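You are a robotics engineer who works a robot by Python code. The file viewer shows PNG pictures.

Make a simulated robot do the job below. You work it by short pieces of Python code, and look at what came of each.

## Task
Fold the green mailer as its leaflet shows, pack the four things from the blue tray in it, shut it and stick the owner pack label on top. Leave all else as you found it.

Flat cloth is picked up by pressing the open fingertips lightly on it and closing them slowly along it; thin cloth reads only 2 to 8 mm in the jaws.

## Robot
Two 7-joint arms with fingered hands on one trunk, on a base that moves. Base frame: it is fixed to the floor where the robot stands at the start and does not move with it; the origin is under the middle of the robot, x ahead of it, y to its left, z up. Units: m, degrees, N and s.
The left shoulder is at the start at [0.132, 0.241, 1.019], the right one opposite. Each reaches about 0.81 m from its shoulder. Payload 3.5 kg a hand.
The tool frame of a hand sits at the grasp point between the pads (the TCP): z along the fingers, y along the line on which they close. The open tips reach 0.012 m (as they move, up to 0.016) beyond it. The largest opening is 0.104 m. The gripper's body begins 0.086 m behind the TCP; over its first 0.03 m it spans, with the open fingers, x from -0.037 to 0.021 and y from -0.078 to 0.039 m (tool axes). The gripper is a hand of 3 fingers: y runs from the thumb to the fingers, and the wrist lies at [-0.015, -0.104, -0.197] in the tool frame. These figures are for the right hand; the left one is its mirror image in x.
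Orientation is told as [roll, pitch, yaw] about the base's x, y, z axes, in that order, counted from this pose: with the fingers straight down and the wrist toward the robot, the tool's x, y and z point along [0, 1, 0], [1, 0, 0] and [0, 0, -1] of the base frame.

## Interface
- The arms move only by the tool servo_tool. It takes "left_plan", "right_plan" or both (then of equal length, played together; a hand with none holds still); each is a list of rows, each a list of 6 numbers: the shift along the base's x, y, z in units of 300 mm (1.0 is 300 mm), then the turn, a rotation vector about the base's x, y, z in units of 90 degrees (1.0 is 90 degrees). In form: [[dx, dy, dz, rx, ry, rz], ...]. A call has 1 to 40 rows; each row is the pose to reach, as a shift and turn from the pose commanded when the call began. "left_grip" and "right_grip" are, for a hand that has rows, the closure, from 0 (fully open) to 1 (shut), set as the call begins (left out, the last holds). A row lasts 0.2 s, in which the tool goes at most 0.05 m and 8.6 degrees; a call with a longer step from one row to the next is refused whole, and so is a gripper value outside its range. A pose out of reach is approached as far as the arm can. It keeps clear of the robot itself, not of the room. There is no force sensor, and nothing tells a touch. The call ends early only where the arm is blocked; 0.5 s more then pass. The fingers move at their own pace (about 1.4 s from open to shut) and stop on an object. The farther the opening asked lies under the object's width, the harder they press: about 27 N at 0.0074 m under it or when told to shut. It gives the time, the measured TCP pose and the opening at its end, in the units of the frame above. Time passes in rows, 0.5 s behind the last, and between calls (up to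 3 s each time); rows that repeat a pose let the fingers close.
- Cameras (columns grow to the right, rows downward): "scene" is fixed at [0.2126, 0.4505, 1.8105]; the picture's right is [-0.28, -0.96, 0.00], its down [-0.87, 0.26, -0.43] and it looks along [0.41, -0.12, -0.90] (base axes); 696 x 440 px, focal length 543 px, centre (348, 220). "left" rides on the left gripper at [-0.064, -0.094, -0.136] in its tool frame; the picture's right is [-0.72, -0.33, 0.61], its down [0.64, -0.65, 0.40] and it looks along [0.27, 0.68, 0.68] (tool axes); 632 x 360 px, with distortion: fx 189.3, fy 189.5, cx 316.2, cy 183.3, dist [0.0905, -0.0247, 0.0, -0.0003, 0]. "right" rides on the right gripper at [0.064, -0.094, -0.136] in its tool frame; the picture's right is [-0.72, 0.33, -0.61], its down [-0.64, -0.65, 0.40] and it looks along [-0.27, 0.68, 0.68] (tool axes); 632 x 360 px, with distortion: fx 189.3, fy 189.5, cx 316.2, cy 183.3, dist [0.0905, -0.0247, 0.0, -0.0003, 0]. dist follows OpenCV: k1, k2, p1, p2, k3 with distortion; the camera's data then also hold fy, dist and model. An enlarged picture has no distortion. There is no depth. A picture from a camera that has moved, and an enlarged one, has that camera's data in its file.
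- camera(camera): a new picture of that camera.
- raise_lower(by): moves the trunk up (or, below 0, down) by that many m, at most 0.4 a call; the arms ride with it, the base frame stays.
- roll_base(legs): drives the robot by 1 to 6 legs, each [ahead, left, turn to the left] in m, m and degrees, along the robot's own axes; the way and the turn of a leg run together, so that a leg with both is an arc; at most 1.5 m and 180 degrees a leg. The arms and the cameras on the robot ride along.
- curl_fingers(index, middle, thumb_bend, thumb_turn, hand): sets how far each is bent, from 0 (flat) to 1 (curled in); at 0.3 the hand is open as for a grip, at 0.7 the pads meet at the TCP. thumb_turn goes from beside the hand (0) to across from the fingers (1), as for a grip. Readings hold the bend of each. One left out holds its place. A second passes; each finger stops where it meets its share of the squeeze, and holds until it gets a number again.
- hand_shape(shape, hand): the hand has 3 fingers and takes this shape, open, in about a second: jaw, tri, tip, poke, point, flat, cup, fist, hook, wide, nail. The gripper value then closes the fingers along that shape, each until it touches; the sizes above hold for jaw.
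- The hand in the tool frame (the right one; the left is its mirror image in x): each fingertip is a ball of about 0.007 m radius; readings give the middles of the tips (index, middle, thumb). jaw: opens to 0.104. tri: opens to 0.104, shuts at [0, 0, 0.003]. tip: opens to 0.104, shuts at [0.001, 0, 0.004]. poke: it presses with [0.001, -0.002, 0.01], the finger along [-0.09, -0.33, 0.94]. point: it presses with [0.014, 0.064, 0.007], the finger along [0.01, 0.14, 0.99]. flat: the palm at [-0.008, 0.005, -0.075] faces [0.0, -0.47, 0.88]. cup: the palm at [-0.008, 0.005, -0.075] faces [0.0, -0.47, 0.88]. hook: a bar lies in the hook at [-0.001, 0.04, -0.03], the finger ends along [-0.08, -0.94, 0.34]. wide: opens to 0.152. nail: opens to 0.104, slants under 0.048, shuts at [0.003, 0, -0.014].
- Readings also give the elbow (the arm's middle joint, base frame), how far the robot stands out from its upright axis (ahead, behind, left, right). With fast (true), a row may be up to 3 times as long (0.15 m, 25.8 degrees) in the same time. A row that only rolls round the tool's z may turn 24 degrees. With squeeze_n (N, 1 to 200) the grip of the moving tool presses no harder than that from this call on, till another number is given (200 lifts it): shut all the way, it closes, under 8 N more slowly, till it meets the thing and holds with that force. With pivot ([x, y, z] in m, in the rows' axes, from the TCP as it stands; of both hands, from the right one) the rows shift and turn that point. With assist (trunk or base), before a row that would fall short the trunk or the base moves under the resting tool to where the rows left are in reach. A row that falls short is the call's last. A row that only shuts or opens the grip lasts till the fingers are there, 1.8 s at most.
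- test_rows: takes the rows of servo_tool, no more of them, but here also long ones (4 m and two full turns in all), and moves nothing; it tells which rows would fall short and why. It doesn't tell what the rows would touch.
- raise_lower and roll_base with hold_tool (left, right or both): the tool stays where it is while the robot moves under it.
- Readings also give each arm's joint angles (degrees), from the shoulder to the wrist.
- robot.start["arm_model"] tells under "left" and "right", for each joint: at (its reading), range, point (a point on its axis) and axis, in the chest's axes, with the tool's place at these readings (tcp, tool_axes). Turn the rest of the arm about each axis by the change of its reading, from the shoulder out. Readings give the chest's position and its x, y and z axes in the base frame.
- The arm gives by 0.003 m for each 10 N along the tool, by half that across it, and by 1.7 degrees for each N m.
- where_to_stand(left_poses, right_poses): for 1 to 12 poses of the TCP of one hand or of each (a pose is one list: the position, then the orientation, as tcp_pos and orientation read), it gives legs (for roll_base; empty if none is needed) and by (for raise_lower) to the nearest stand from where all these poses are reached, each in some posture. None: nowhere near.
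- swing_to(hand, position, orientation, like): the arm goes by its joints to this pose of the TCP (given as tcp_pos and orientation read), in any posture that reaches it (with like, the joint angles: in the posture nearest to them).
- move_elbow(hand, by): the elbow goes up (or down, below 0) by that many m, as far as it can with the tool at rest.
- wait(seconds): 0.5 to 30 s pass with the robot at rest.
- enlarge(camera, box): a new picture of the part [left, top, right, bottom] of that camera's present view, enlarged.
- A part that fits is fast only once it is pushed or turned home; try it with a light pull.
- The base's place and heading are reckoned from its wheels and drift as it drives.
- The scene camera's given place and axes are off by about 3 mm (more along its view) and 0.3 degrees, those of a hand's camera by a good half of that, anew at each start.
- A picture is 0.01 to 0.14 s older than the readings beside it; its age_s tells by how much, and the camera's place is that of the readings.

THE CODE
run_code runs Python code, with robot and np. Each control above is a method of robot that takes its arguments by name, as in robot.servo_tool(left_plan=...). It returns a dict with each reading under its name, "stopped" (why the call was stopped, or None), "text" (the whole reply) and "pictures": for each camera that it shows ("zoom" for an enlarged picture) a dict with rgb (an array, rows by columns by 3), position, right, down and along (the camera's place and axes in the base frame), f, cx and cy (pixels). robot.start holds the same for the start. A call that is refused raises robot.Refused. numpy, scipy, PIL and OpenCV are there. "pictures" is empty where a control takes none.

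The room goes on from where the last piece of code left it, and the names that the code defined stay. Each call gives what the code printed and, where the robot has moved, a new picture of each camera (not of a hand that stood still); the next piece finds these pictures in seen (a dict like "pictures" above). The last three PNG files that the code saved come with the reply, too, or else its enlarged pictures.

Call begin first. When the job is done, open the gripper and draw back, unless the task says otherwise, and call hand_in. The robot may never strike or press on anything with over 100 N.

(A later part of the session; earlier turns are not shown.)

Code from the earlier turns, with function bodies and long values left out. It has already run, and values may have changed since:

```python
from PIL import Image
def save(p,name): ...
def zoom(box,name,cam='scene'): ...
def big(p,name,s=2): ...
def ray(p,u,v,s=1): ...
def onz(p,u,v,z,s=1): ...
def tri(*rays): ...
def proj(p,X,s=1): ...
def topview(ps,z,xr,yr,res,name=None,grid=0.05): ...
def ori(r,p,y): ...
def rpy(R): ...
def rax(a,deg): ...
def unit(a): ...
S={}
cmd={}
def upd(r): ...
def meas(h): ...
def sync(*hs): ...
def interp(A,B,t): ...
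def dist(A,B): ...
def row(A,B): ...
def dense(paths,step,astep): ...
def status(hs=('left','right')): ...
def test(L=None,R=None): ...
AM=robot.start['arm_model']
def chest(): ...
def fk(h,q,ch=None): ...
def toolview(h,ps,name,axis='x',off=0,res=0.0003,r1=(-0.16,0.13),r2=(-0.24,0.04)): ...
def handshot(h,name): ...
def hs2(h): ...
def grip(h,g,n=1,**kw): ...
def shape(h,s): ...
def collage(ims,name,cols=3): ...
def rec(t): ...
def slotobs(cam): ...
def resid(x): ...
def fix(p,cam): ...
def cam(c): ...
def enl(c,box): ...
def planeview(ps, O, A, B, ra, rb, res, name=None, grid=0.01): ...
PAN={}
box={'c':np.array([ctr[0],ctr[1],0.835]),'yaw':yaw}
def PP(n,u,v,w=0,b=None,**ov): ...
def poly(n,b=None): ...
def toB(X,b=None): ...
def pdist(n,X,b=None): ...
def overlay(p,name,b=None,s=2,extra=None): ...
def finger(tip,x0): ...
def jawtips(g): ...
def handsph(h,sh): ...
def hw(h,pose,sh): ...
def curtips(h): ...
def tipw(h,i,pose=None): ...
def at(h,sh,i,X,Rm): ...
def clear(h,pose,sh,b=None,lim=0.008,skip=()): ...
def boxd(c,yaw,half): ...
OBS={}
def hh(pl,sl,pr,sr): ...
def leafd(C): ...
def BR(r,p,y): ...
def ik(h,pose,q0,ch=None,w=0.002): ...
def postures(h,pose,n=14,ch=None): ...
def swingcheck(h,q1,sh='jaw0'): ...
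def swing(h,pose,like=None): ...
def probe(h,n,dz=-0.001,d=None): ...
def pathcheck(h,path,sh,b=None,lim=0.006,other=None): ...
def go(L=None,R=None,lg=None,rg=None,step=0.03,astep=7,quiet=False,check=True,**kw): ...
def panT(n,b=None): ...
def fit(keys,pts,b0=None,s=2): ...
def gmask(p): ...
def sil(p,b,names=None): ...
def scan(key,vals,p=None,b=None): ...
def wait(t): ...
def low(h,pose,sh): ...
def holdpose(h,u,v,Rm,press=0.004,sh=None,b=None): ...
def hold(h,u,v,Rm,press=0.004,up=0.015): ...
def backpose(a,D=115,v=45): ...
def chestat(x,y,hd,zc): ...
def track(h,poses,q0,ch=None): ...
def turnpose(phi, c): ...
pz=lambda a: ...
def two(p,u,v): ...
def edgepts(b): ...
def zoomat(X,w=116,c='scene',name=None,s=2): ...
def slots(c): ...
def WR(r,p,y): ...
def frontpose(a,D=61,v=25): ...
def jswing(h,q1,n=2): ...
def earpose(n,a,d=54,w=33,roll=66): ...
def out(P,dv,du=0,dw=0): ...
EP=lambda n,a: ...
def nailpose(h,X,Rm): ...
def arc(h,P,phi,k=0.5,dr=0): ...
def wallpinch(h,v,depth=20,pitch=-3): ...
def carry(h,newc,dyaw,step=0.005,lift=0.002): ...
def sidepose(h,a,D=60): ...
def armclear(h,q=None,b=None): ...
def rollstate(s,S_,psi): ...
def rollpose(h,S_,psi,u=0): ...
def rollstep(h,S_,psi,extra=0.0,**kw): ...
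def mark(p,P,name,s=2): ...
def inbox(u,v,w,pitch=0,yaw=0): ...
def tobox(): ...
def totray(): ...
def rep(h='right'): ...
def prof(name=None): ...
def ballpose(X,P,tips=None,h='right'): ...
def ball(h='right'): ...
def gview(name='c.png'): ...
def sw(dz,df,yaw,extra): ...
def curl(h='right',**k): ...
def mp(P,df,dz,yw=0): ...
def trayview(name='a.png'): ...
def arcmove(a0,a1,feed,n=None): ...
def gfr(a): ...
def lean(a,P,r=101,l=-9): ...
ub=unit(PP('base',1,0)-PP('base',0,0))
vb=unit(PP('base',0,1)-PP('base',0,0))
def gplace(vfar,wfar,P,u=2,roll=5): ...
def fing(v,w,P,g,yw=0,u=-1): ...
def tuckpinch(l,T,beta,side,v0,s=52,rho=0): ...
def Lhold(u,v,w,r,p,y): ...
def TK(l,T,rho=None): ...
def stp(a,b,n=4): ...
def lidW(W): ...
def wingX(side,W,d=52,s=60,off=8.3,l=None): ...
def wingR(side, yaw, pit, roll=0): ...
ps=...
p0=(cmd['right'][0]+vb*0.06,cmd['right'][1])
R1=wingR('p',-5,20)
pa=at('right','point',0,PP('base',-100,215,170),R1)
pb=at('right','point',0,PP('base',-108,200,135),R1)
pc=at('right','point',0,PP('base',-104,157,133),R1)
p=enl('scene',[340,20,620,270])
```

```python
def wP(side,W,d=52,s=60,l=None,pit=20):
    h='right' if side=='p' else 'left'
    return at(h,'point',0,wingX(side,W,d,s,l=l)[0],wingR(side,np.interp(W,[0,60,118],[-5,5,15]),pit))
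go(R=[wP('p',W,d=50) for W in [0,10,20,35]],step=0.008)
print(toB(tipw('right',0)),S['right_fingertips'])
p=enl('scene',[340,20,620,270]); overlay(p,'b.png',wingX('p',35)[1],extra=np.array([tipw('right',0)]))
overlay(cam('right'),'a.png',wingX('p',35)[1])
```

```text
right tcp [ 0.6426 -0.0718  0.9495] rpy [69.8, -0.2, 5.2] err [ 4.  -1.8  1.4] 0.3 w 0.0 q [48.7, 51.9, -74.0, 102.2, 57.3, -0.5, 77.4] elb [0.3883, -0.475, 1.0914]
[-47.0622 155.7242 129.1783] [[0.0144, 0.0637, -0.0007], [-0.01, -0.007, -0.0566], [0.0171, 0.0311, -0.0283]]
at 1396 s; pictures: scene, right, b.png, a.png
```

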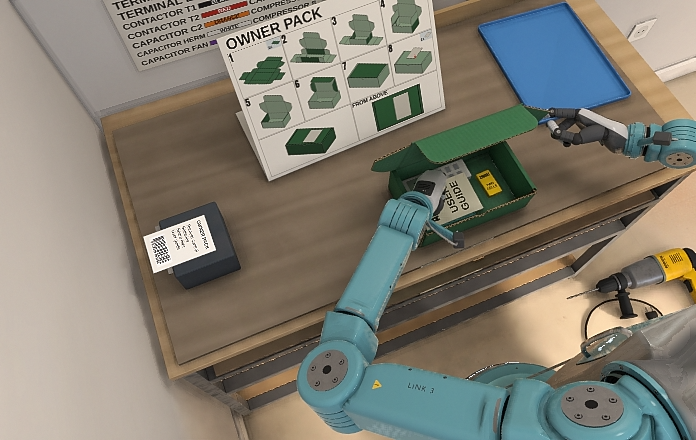

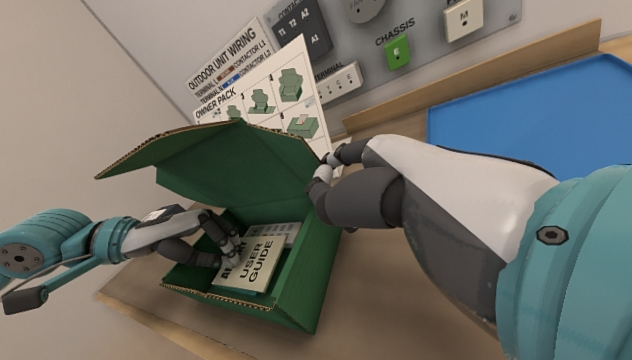

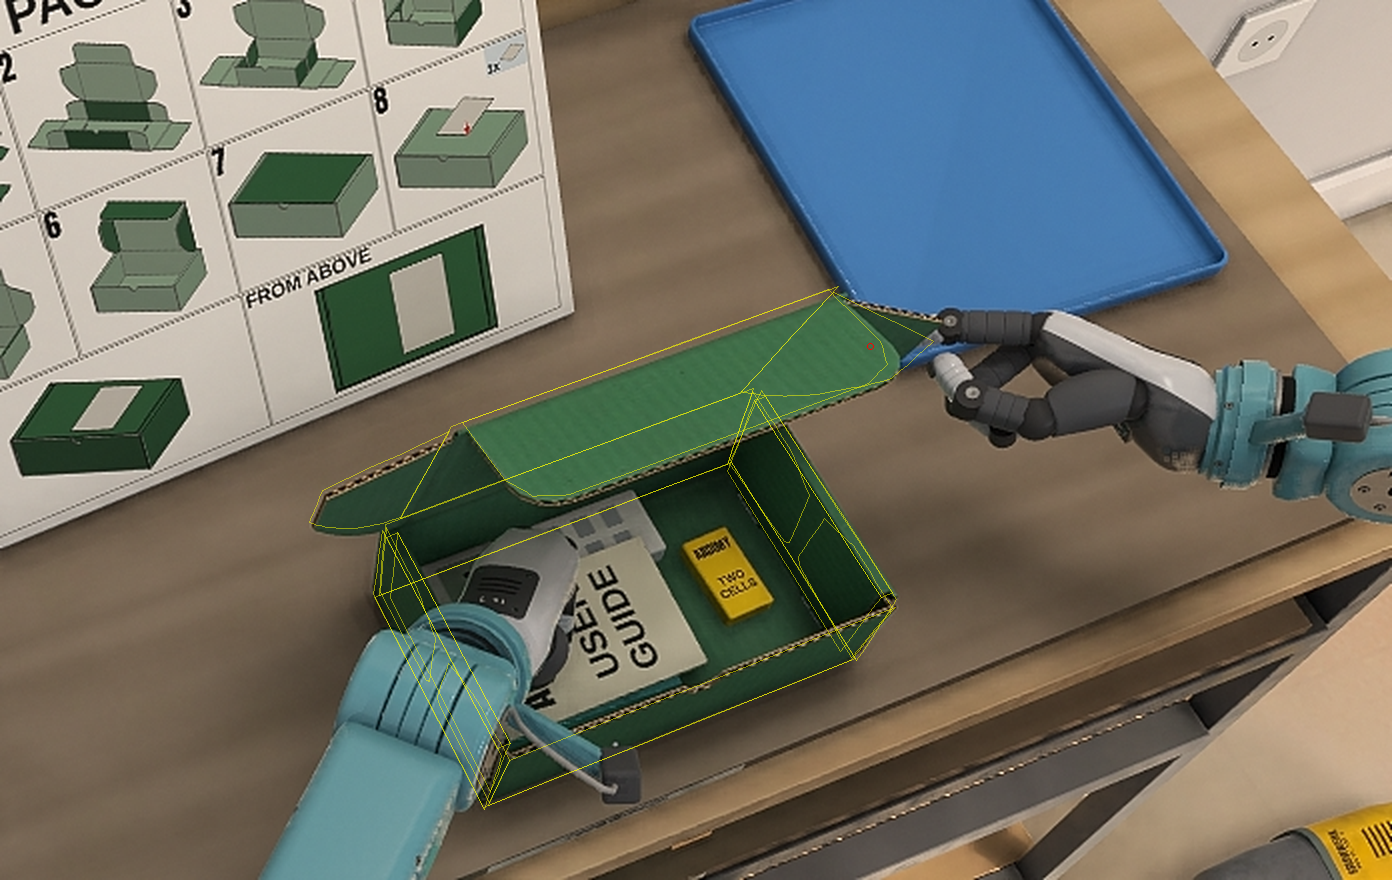

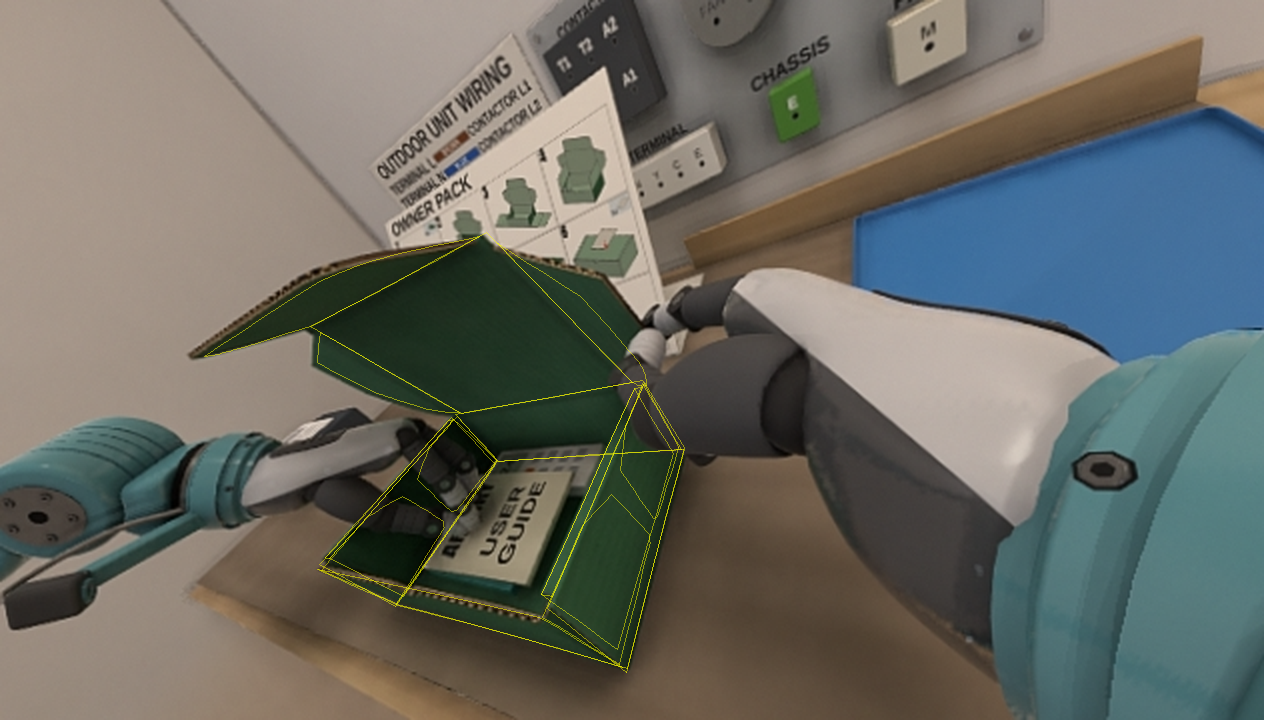

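```python
go(R=[wP('p',W,d=50) for W in [50,62,75,88]],step=0.008)
print(toB(tipw('right',0)),S['right_fingertips'])
p=enl('scene',[340,20,620,270]); overlay(p,'b.png',wingX('p',88)[1],extra=np.array([tipw('right',0)]))
overlay(cam('right'),'a.png',wingX('p',88)[1])
overlay(cam('left'),'c.png',wingX('p',88)[1])
```

```text
right tcp [ 0.6241 -0.0278  0.9574] rpy [70.1, 0.2, -3.9] err [ 2.4 -1.6  0.9] 0.4 w 0.0959 q [18.7, 32.9, -38.3, 112.3, 28.7, -25.7, 83.4] elb [0.3158, -0.4141, 0.9861]
[-30.4608 119.0666 136.3338] [[0.0143, 0.0608, 0.0], [-0.01, -0.007, -0.0566], [0.0171, 0.0311, -0.0283]]
at 1398 s; pictures: scene, right, b.png, a.png, c.png
```

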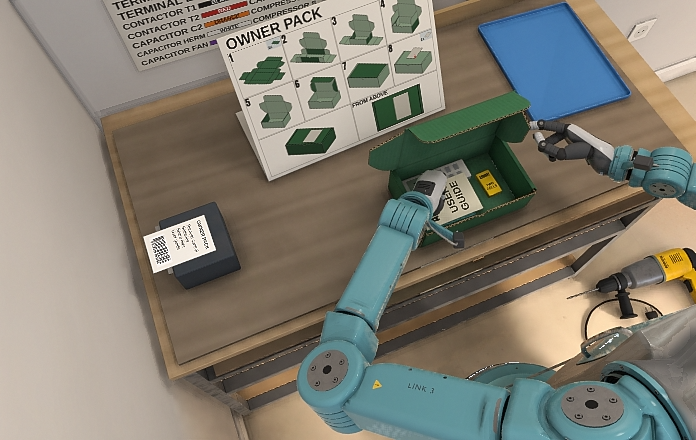

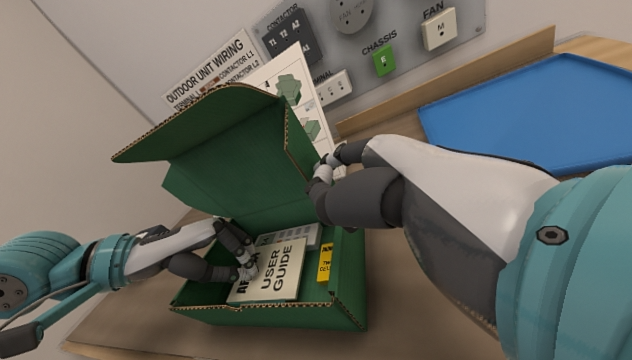

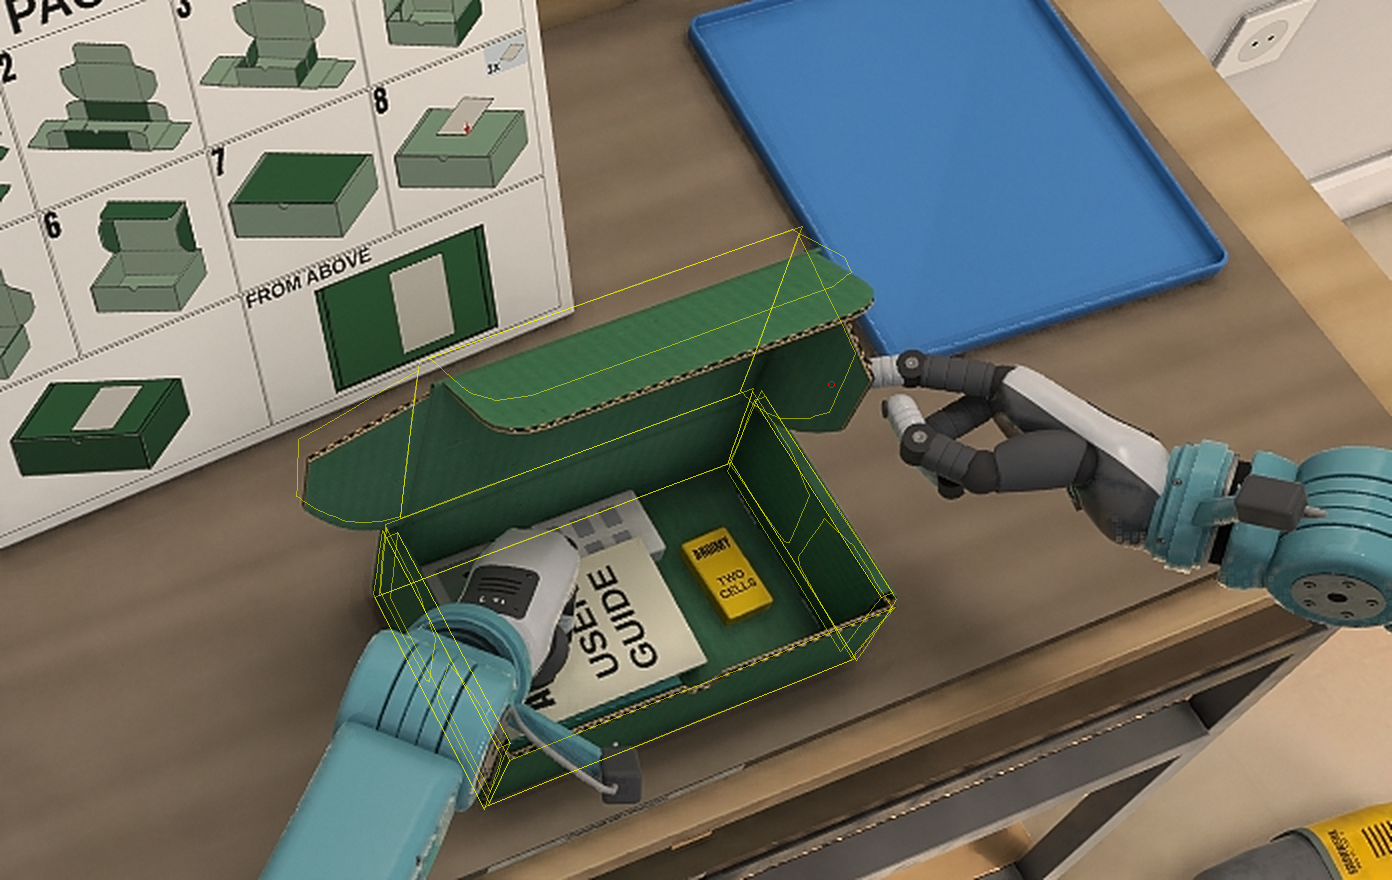

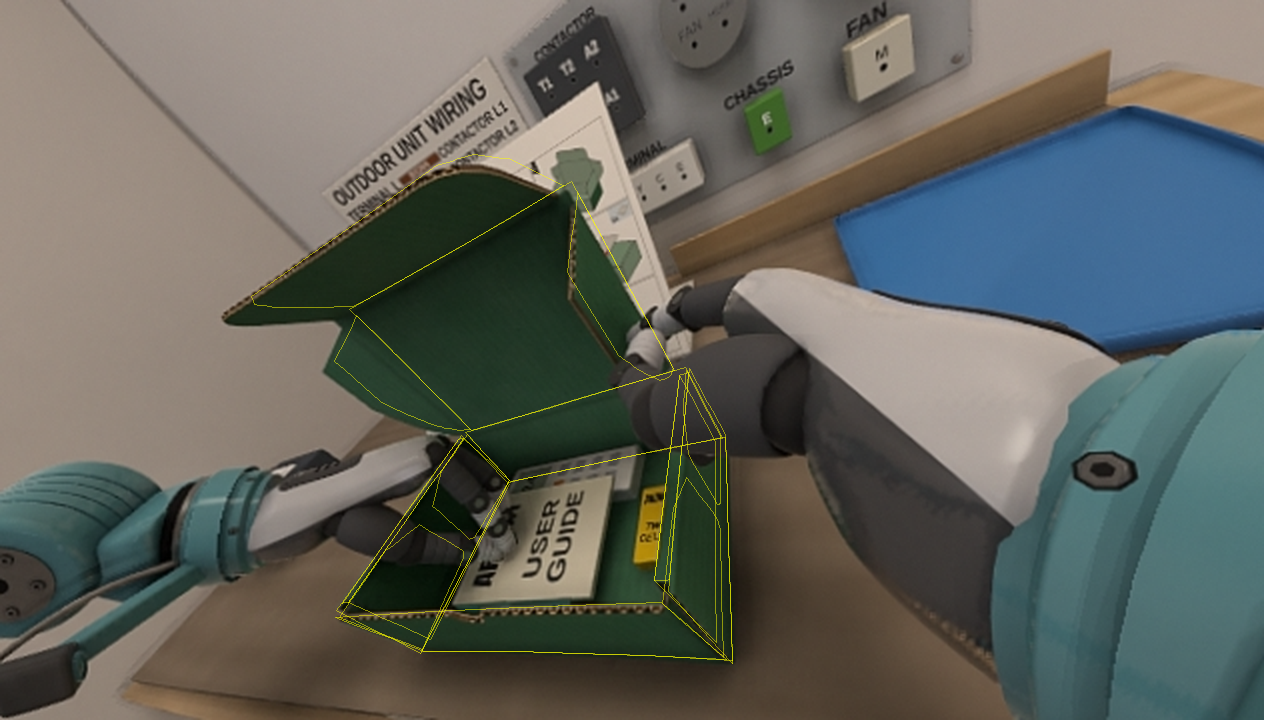

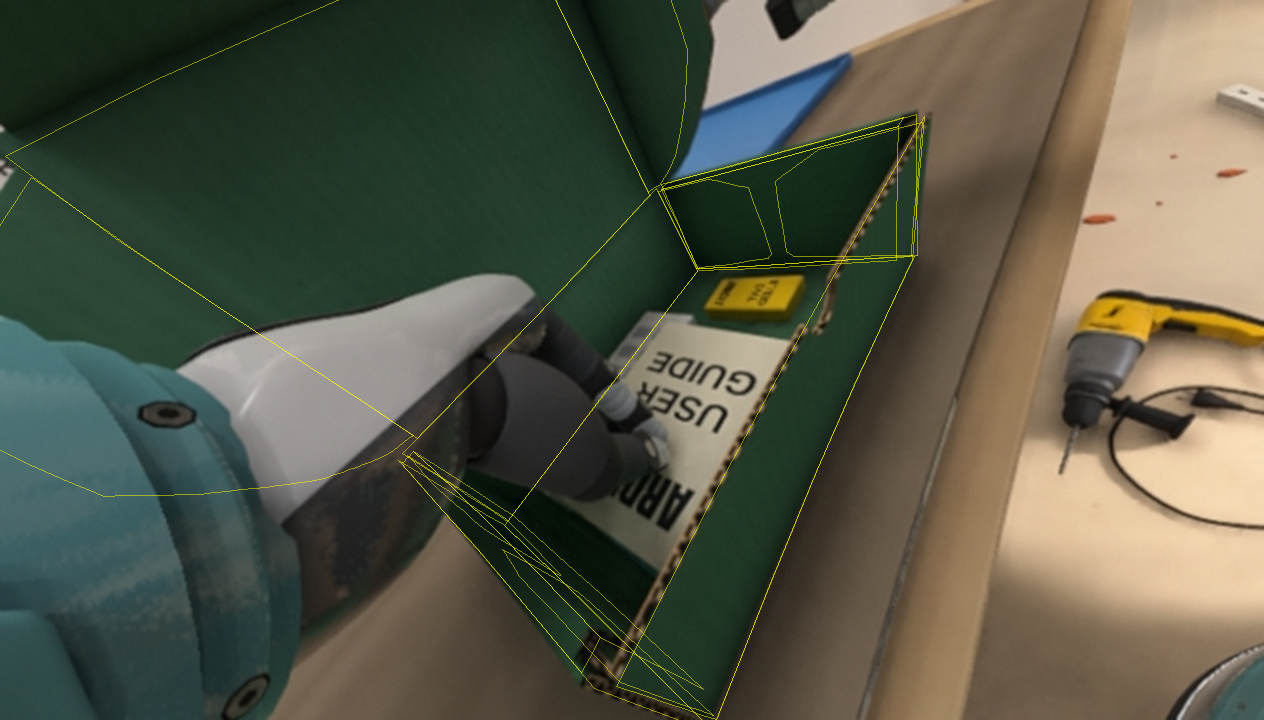

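```python
go(R=[wP('p',100,d=50,l=0),wP('p',112,d=50,l=-2),wP('p',121,d=50,l=-4)],step=0.008)
print(toB(tipw('right',0)),S['right_fingertips'])
bb=dict(box,lid=-2,Wp=116)
p=enl('scene',[340,20,620,270]); overlay(p,'b.png',bb,extra=np.array([tipw('right',0)]))
pr=cam('right'); overlay(pr,'a.png',bb)
```

```text
right tcp [0.6292 0.0083 0.9622] rpy [69.9, 0.1, -9.0] err [ 1.6 -0.6  1.6] 0.2 w 0.0001 q [15.4, 20.4, -34.6, 112.3, 15.8, -33.3, 85.1] elb [0.3001, -0.3561, 0.9564]
[-40.8323  89.8074 140.2111] [[0.0133, 0.0631, 0.0002], [-0.01, -0.007, -0.0566], [0.0171, 0.0311, -0.0283]]
at 1400 s; pictures: scene, right, b.png, a.png
```

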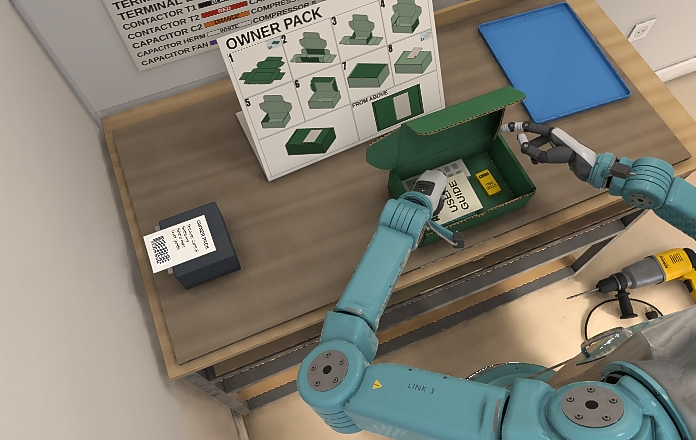

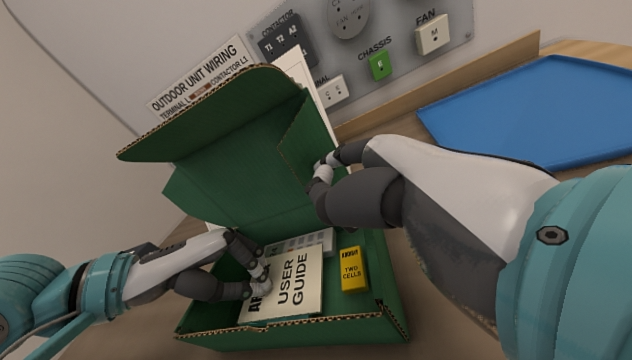

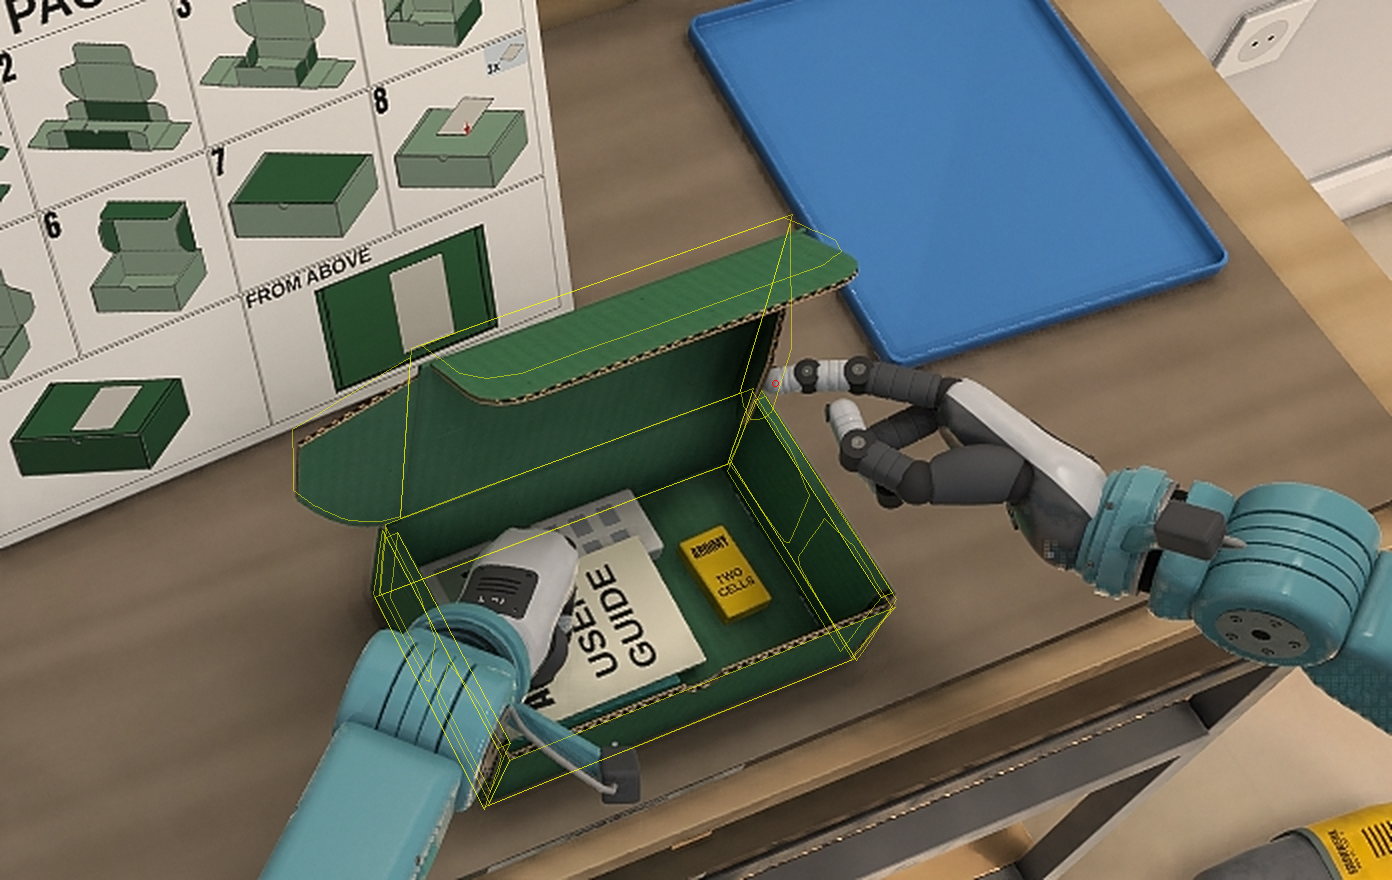

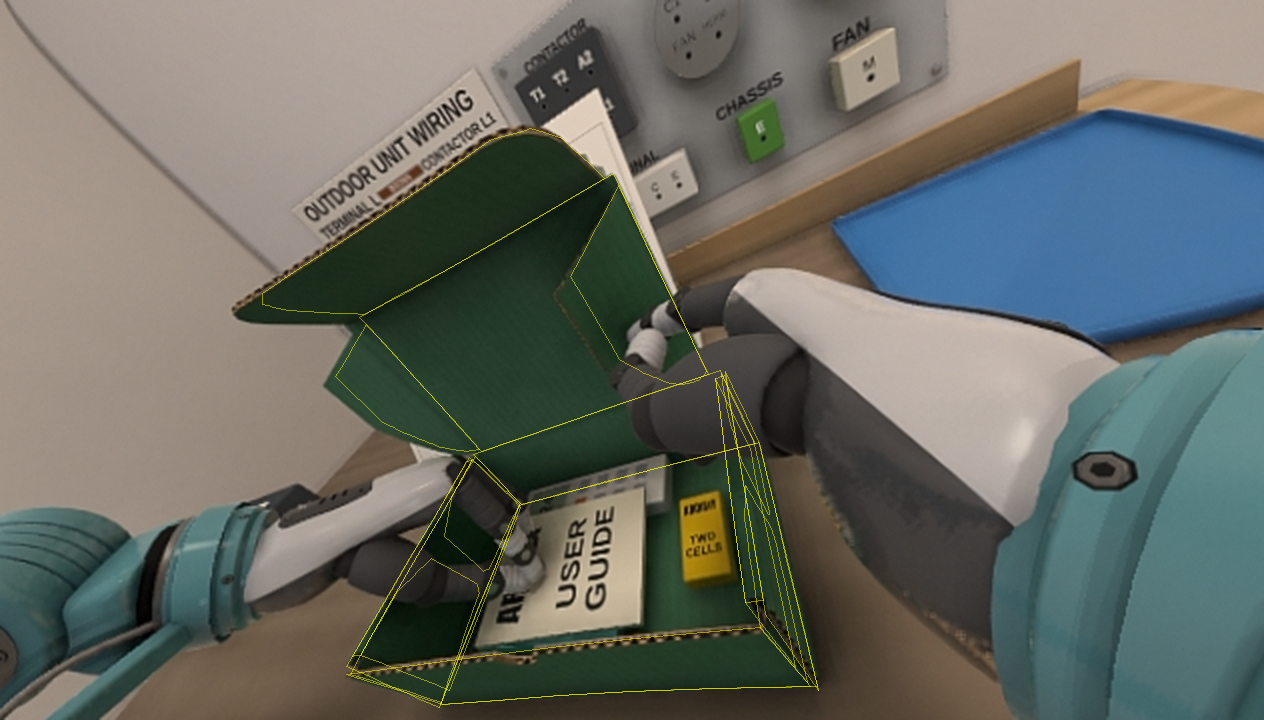

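```python
go(R=[wP('p',100,d=48,l=0),wP('p',80,d=48,l=1),wP('p',55,d=50,l=1)],step=0.01)
wait(3)
bb=dict(box,lid=2,Wp=88)
p=enl('scene',[340,20,620,270]); overlay(p,'b.png',bb,extra=np.array([tipw('right',0)]))
pr=cam('right'); overlay(pr,'a.png',bb)
```

```text
right tcp [ 0.6404 -0.0573  0.9565] rpy [70.1, -0.3, 2.0] err [ 1.4 -1.3  0. ] 0.3 w 0.0959 q [32.8, 45.4, -52.6, 105.8, 50.7, -12.8, 75.0] elb [0.3592, -0.4592, 1.042]
at 1405 s; pictures: scene, right, b.png, a.png
```

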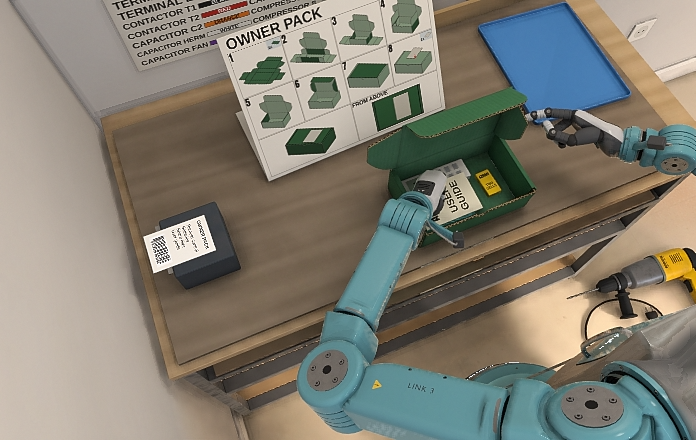

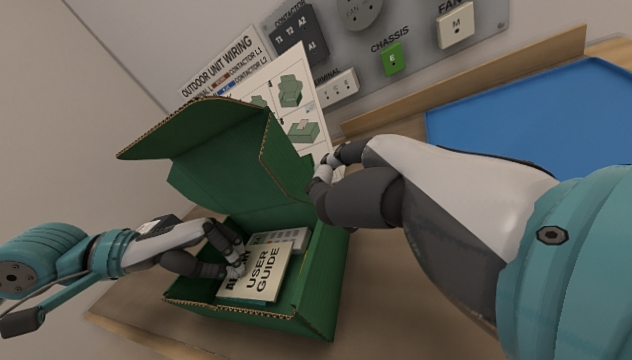

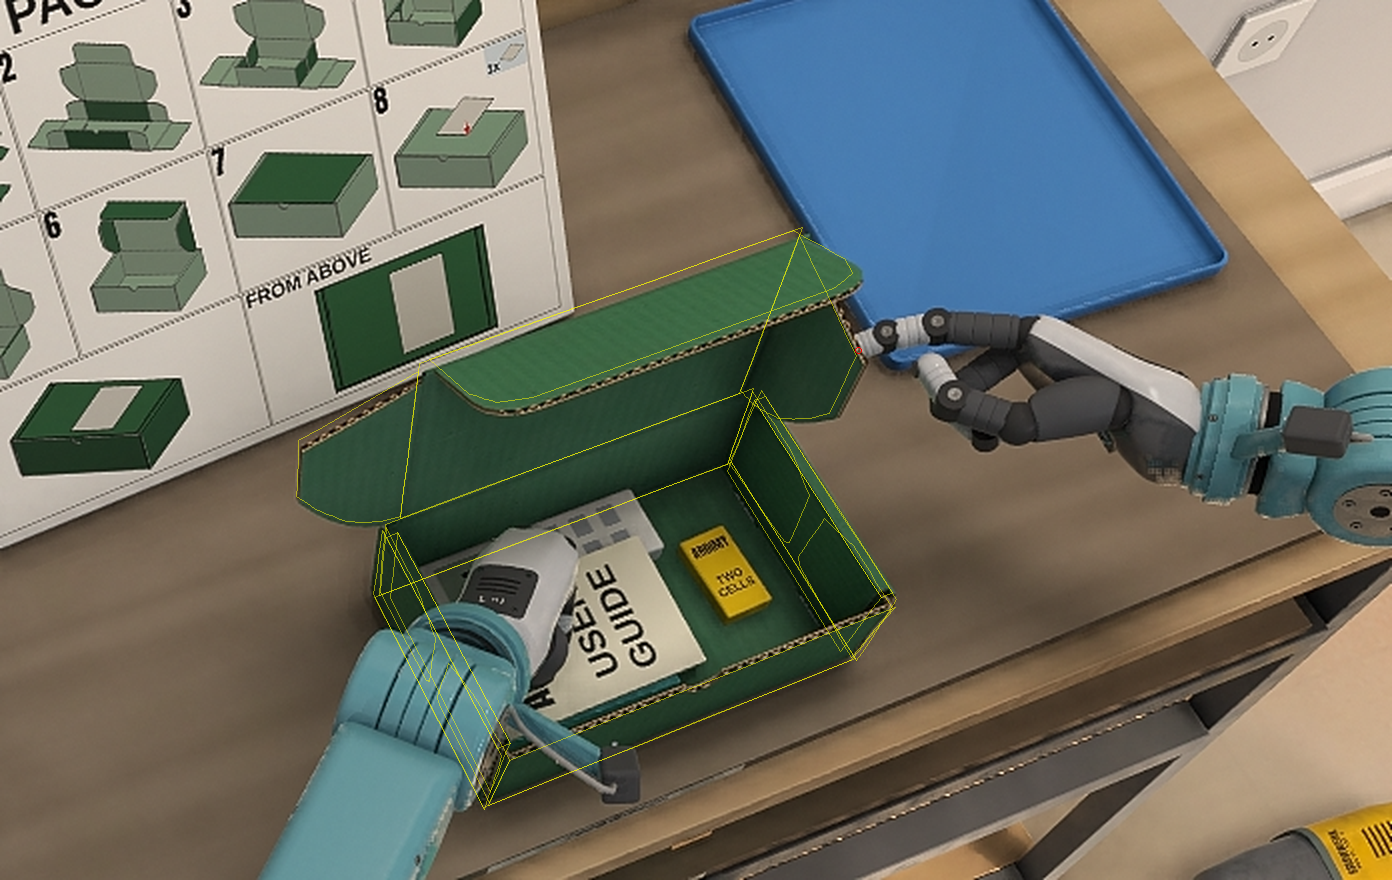

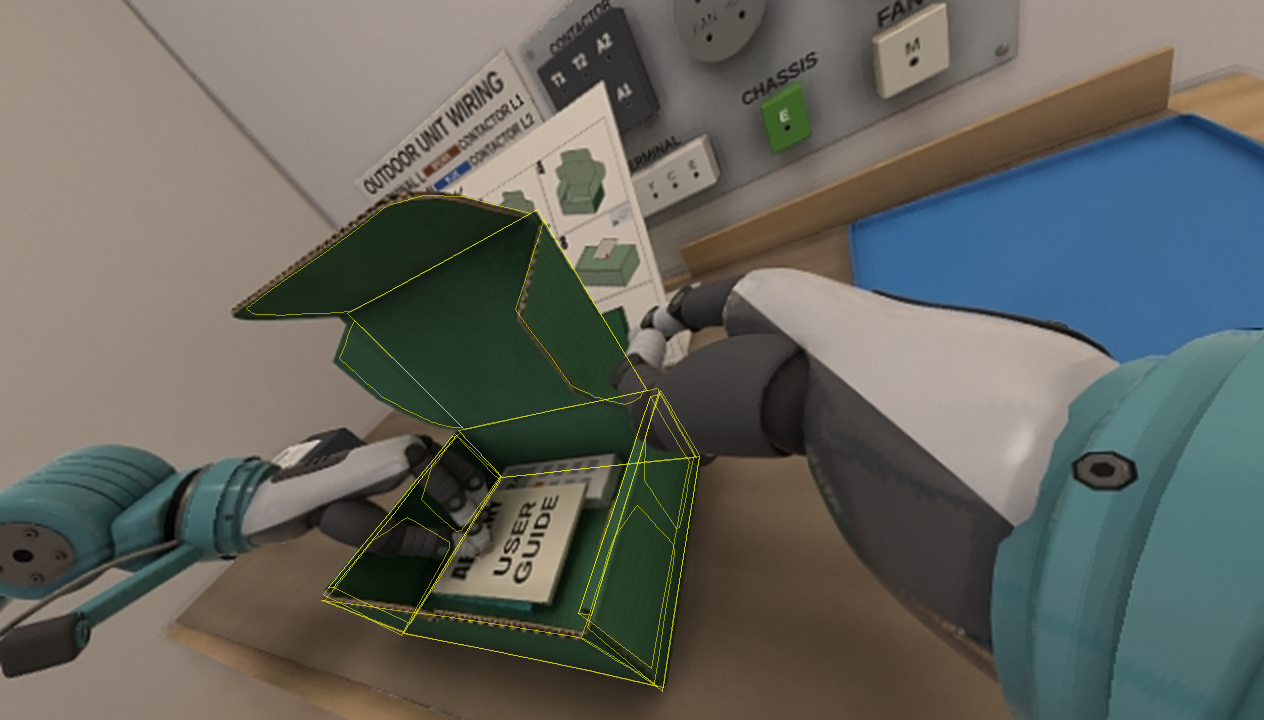

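```python
box['lid']=3.5; box['Wp']=87
pa=at('right','point',0,PP('base',10,210,170),wingR('p',5,20))
pathcheck('right',[pa],'point')
L1=[Lhold(15,-50,60,-15,-10,-35),Lhold(20,-52,100,-15,-10,-35),Lhold(50,-80,140,-20,-10,-35),Lhold(70,-170,150,-35,-10,-35)]
pathcheck('left',L1,'jaw1')
go(L=L1,R=pa)
shape('right','jaw'); grip('right',1,squeeze_n=15)
for r,p,y in [(15,-10,35),(15,-15,30),(20,-15,35),(10,-15,25)]:
    P=Lhold(15,15,28,r,p,y); print((r,p,y),clear('right',P,'jaw1',lim=0.025),track('right',[P],S['right_joint angles']))
for W in [-10,0,20,35,50,70,90,105,121]:
    P=wP('m',W,d=50); b=wingX('m',W)[1]
    print(W,rpy(P[1]).round(),clear('left',P,'point',b,0.02),clear('right',Lhold(15,15,28,15,-10,35),'jaw1',b,0.015),hh(P,'point',Lhold(15,15,28,15,-10,35),'jaw1'))
for t in track('left',[wP('m',W,d=50) for W in [-10,0,20,35,50,70,90,105,121]],S['left_joint angles']): print(t,fk('left',t[0])[2][3].round(3) if False else '')
```

```text
right clear: {} 
left clear: {} 
left tcp [0.5564 0.2524 0.9883] rpy [-35.1, -10.0, -28.8] err [1.7 0.7 0.8] 0.1 w 0.0 q [47.1, 71.5, -52.4, 101.0, 125.1, -46.9, -23.5] elb [0.2373, 0.4944, 1.1596]
right tcp [ 0.5952 -0.1288  0.9911] rpy [70.0, -0.1, 1.5] err [ 2.2 -0.8 -0.4] 0.3 w 0.0959 q [23.9, 63.6, -46.2, 120.1, 53.9, -8.0, 78.8] elb [0.3136, -0.5265, 1.0955]
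(15, -10, 35) {('base', 'idxT'): 21, ('base', 'thT'): 19, ('base', 'midT'): 18, ('base', 'mid'): 24, ('F', 'th'): 24, ('table', 'idxT'): 23, ('table', 'thT'): 21, ('table', 'midT'): 20} [(array([ 55.,  19., -74.,  89.,  37., -42.,  39.]), 0.0, 42)]
(15, -15, 30) {('base', 'idxT'): 22, ('base', 'midT'): 18, ('base', 'th'): 24, ('base', 'mid'): 25, ('base', 'thT'): 18, ('F', 'th'): 17, ('table', 'idxT'): 23, ('table', 'thT'): 20, ('table', 'midT'): 20} [(array([ 49.,  20., -71.,  93.,  23., -42.,  48.]), 0.0, 43)]
(20, -15, 35) {('base', 'idxT'): 22, ('base', 'midT'): 17, ('base', 'th'): 24, ('base', 'mid'): 24, ('base', 'thT'): 18, ('F', 'th'): 22, ('Sp', 'palm'): 24, ('Tp', 'palm'): 23, ('Ip', 'palm'): 23, ('table', 'idxT'): 24, ('table', 'thT'): 20, ('table', 'midT'): 19} [(array([ 51.,  21., -71.,  89.,  40., -34.,  35.]), 0.0, 44)]
(10, -15, 25) {('base', 'idxT'): 21, ('base', 'th'): 25, ('base', 'midT'): 19, ('base', 'thT'): 18, ('F', 'th'): 12, ('table', 'idxT'): 23, ('table', 'thT'): 20, ('table', 'midT'): 21} [(array([ 47.,  17., -71.,  95.,  11., -52.,  56.]), 0.0, 40)]
-10 [-70.  -0.   1.] {('Wm', 'idxT'): 0, ('Wm', 'idx'): 1, ('Wm', 'thT'): 18} {} (176, 'idxT', 'idx')
0 [-70.  -0.   1.] {('Wm', 'idxT'): 0, ('Wm', 'idx'): 2, ('Wm', 'thT'): 17} {} (174, 'idxT', 'idx')
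20 [-70.  -0.   5.] {('Wm', 'idxT'): 0, ('Wm', 'idx'): 4, ('Wm', 'thT'): 14} {} (163, 'idxT', 'idx')
35 [-70.  -0.   7.] {('Wm', 'idxT'): 0, ('Wm', 'idx'): 6, ('Wm', 'thT'): 14} {('Wp', 'flange'): 8} (154, 'idxT', 'idx')
50 [-70.  -0.  10.] {('Wm', 'idxT'): 0, ('Wm', 'idx'): 7, ('Wm', 'thT'): 16} {('Wp', 'flange'): 15} (146, 'idxT', 'idx')
70 [-70.  -0.  13.] {('Wm', 'idxT'): 0, ('Wm', 'idx'): 7} {} (132, 'idxT', 'idx')
90 [-70.  -0.  16.] {('Wm', 'idxT'): 0, ('Wm', 'idx'): 8} {} (117, 'idxT', 'idx')
105 [-70.  -0.  19.] {('Wm', 'idxT'): 0, ('Wm', 'idx'): 7} {} (106, 'idxT', 'idx')
121 [-70.  -0.  21.] {('Wm', 'idxT'): 0, ('Wm', 'idx'): 7} {} (97, 'idxT', 'idx')
(array([ 32.,  44., -26.,  72., 123., -51.,  -5.]), 0.0, 41) 
(array([ 28.,  41., -16.,  75., 114., -56.,  -1.]), 0.0, 50) 
(array([ 17.,  41.,  -9.,  87., 109., -51.,   4.]), 0.0, 55) 
(array([ 10.,  36.,  -1.,  93., 101., -51.,   9.]), 0.0, 51) 
(array([  6.,  33.,   2.,  99.,  94., -50.,  13.]), 0.0, 45) 
(array([  3.,  31.,   2., 105.,  87., -46.,  20.]), 0.0, 39) 
(array([  2.,  30.,  -1., 110.,  78., -41.,  30.]), 0.0, 34) 
(array([  2.,  30.,  -4., 112.,  69., -37.,  39.]), 0.0, 32) 
(array([  4.,  28.,  -7., 113.,  59., -36.,  47.]), 0.0, 31)
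at 1413 s; pictures: scene, right, left
```

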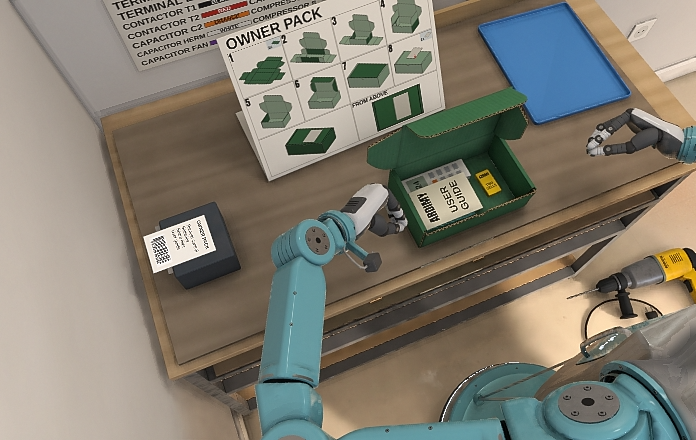

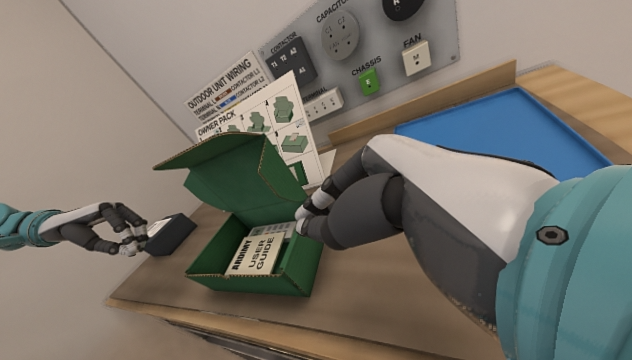

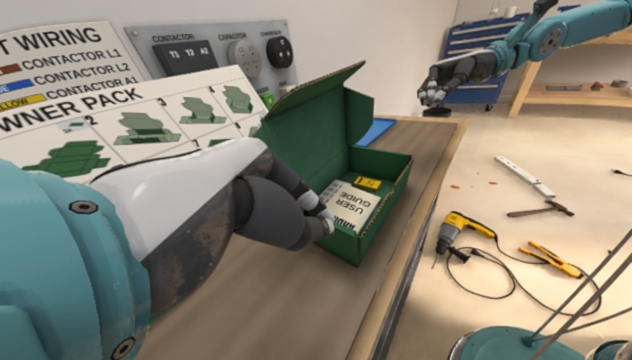

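```python
bb=dict(box,lid=21,Wm=25)
for u,v,r,p,y in [(15,5,15,-15,30),(20,5,12,-13,32),(15,0,12,-15,35),(18,0,10,-15,38)]:
    P=Lhold(u,v,26,r,p,y); print((u,v,r,p,y),{k:x for k,x in clear('right',P,'jaw1',bb,lim=0.025).items() if k[0] not in('base','table')})
o=(12,-15,35)
RP=[Lhold(70,130,150,30,-15,35),Lhold(45,20,125,*o),Lhold(18,3,90,*o),Lhold(15,0,32,*o)]
pathcheck('right',RP,'jaw1',lim=0.015,other='jaw1')
print(test(R=RP))
```

```text
(15, 5, 15, -15, 30) {('F', 'th'): 16, ('Wp', 'flange'): 21}
(20, 5, 12, -13, 32) {('F', 'th'): 13, ('Wp', 'flange'): 23}
(15, 0, 12, -15, 35) {('F', 'th'): 17, ('Wp', 'flange'): 19}
(18, 0, 10, -15, 38) {('F', 'th'): 15, ('Wp', 'flange'): 20}
right clear: {} (156, 'idx', 'idx')
every row is in reach
right fingertips at the last pose, as now bent (base frame): [[0.628, 0.092, 0.869], [0.638, 0.078, 0.866], [0.627, 0.081, 0.867]]
at 1413 s; pictures: scene
```

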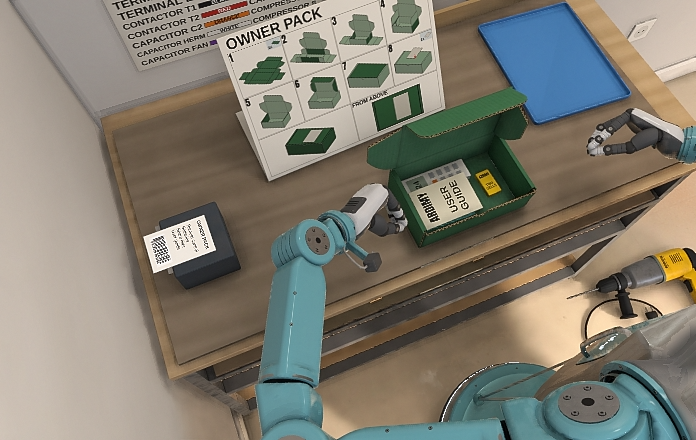

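```python
RP[-1]=Lhold(15,0,36,*o)
go(R=RP)
print(armclear('right'))
probe('right',5,-0.002)
```

```text
right tcp [0.6272 0.0846 0.8748] rpy [11.9, -14.9, 41.1] err [ 0.3 -0.5  0.7] 0.2 w 0.0002 q [60.9, 19.1, -83.9, 91.4, 25.0, -39.1, 55.6] elb [0.4718, -0.3209, 1.0738]
(75, 'Wp')
[0.6269 0.0851 0.8721] [ 3.7 -0.9  0.8] [-0.1  0.1 -0.1] tipz [0.8715 0.8679 0.8699] [[0.0075, 0.0016, 0.0035], [-0.0104, 0.0016, 0.0035], [0.0004, -0.003, 0.0024]]
[0.6269 0.0851 0.8701] [ 3.4 -0.6  0.4] [-0.1  0.2 -0.1] tipz [0.8691 0.8655 0.8675] [[0.0075, 0.0016, 0.0035], [-0.0104, 0.0016, 0.0035], [0.0004, -0.003, 0.0024]]
[0.6269 0.0851 0.8681] [ 2.5 -0.8 -0.7] [-0.1  0.2 -0.1] tipz [0.866  0.8624 0.8644] [[0.0075, 0.0016, 0.0035], [-0.0104, 0.0016, 0.0035], [0.0004, -0.003, 0.0024]]
[0.6269 0.0851 0.8661] [ 2.6 -1.2  0.9] [-0.1  0.  -0.1] tipz [0.8656 0.862  0.864 ] [[0.0075, 0.0016, 0.0035], [-0.0104, 0.0016, 0.0035], [0.0004, -0.003, 0.0024]]
[0.6269 0.0851 0.8641] [2.8 0.5 2.9] [-0.1  0.  -0.1] tipz [0.8656 0.862  0.864 ] [[0.0075, 0.0016, 0.0035], [-0.0104, 0.0016, 0.0035], [0.0004, -0.003, 0.0024]]
at 1420 s; pictures: scene, right
```

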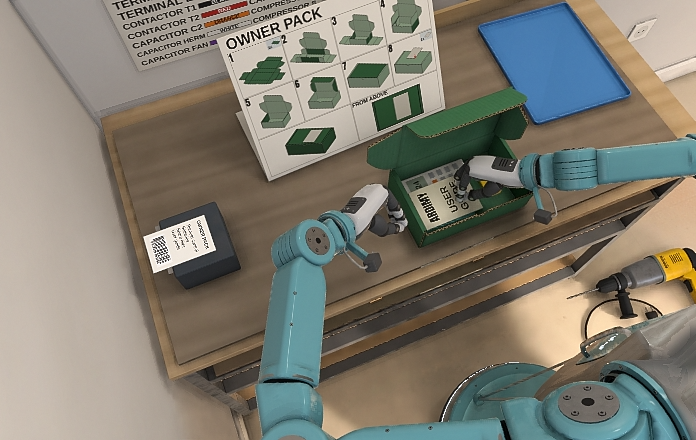

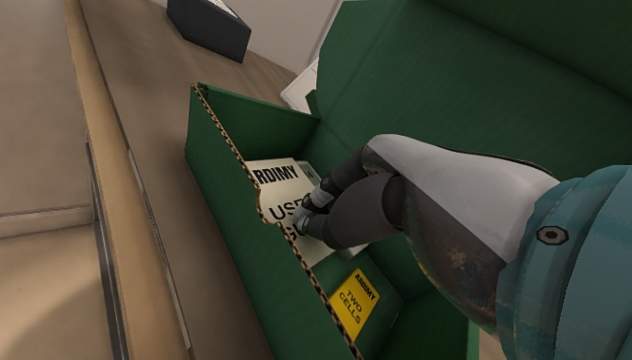

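```python
probe('right',2,-0.0015)
R1=wingR('m',-5,20)
p0=Lhold(40,-215,165,-50,-5,-20)
pathcheck('left',[p0],'jaw0',lim=0.02)
go(L=p0)
shape('left','point')
pa=at('left','point',0,PP('base',-95,-215,170),R1)
pb=at('left','point',0,PP('base',-104,-200,135),R1)
pc=at('left','point',0,PP('base',-101,-157,133),R1)
pathcheck('left',[pa,pb,pc],'point',lim=0.02,other='jaw1')
print(list(OBS))
go(L=[pa,pb,pc])
print(toB(tipw('left',0)),S['left_fingertips'])
p=enl('scene',[320,20,600,270]); overlay(p,'b.png',extra=np.array([tipw('left',0)]))
```

```text
[0.6269 0.0851 0.8626] [2.9 0.8 4. ] [-0.1 -0.1 -0.1] tipz [0.8652 0.8628 0.8636] [[0.0075, 0.0016, 0.0035], [-0.0099, 0.0007, 0.0021], [0.0004, -0.003, 0.0024]]
[0.6269 0.0851 0.8611] [ 3.8 -0.6  5.6] [-0.1 -0.1 -0.1] tipz [0.8653 0.8629 0.8637] [[0.0075, 0.0016, 0.0035], [-0.0099, 0.0007, 0.0021], [0.0004, -0.003, 0.0024]]
left clear: {} 
left tcp [0.5811 0.2994 1.0025] rpy [-50.1, -5.1, -13.9] err [ 1.6 -1.1  0.6] 0.2 w 0.0 q [47.1, 71.8, -52.4, 89.0, 138.9, -49.8, -20.1] elb [0.2327, 0.4923, 1.1599]
left clear: {('Wm', 'idxT'): 16, ('Wm', 'thT'): 6, ('Wm', 'idx'): 18, ('Wm', 'th'): 14} (173, 'idxT', 'idx')
['leaf', 'disp', 'tray']
left tcp [0.6647 0.2577 0.9556] rpy [-69.9, 0.0, 1.2] err [ 1.1 -0.9  1.1] 0.1 w 0.0961 q [40.5, 50.4, -43.7, 70.3, 139.5, -45.5, -13.4] elb [0.2868, 0.4382, 1.0786]
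[-102.249  -156.2508  134.5161] [[-0.014, 0.062, -0.0002], [0.0099, -0.0074, -0.0584], [-0.0172, 0.031, -0.0277]]
at 1425 s; pictures: scene, left, b.png
```

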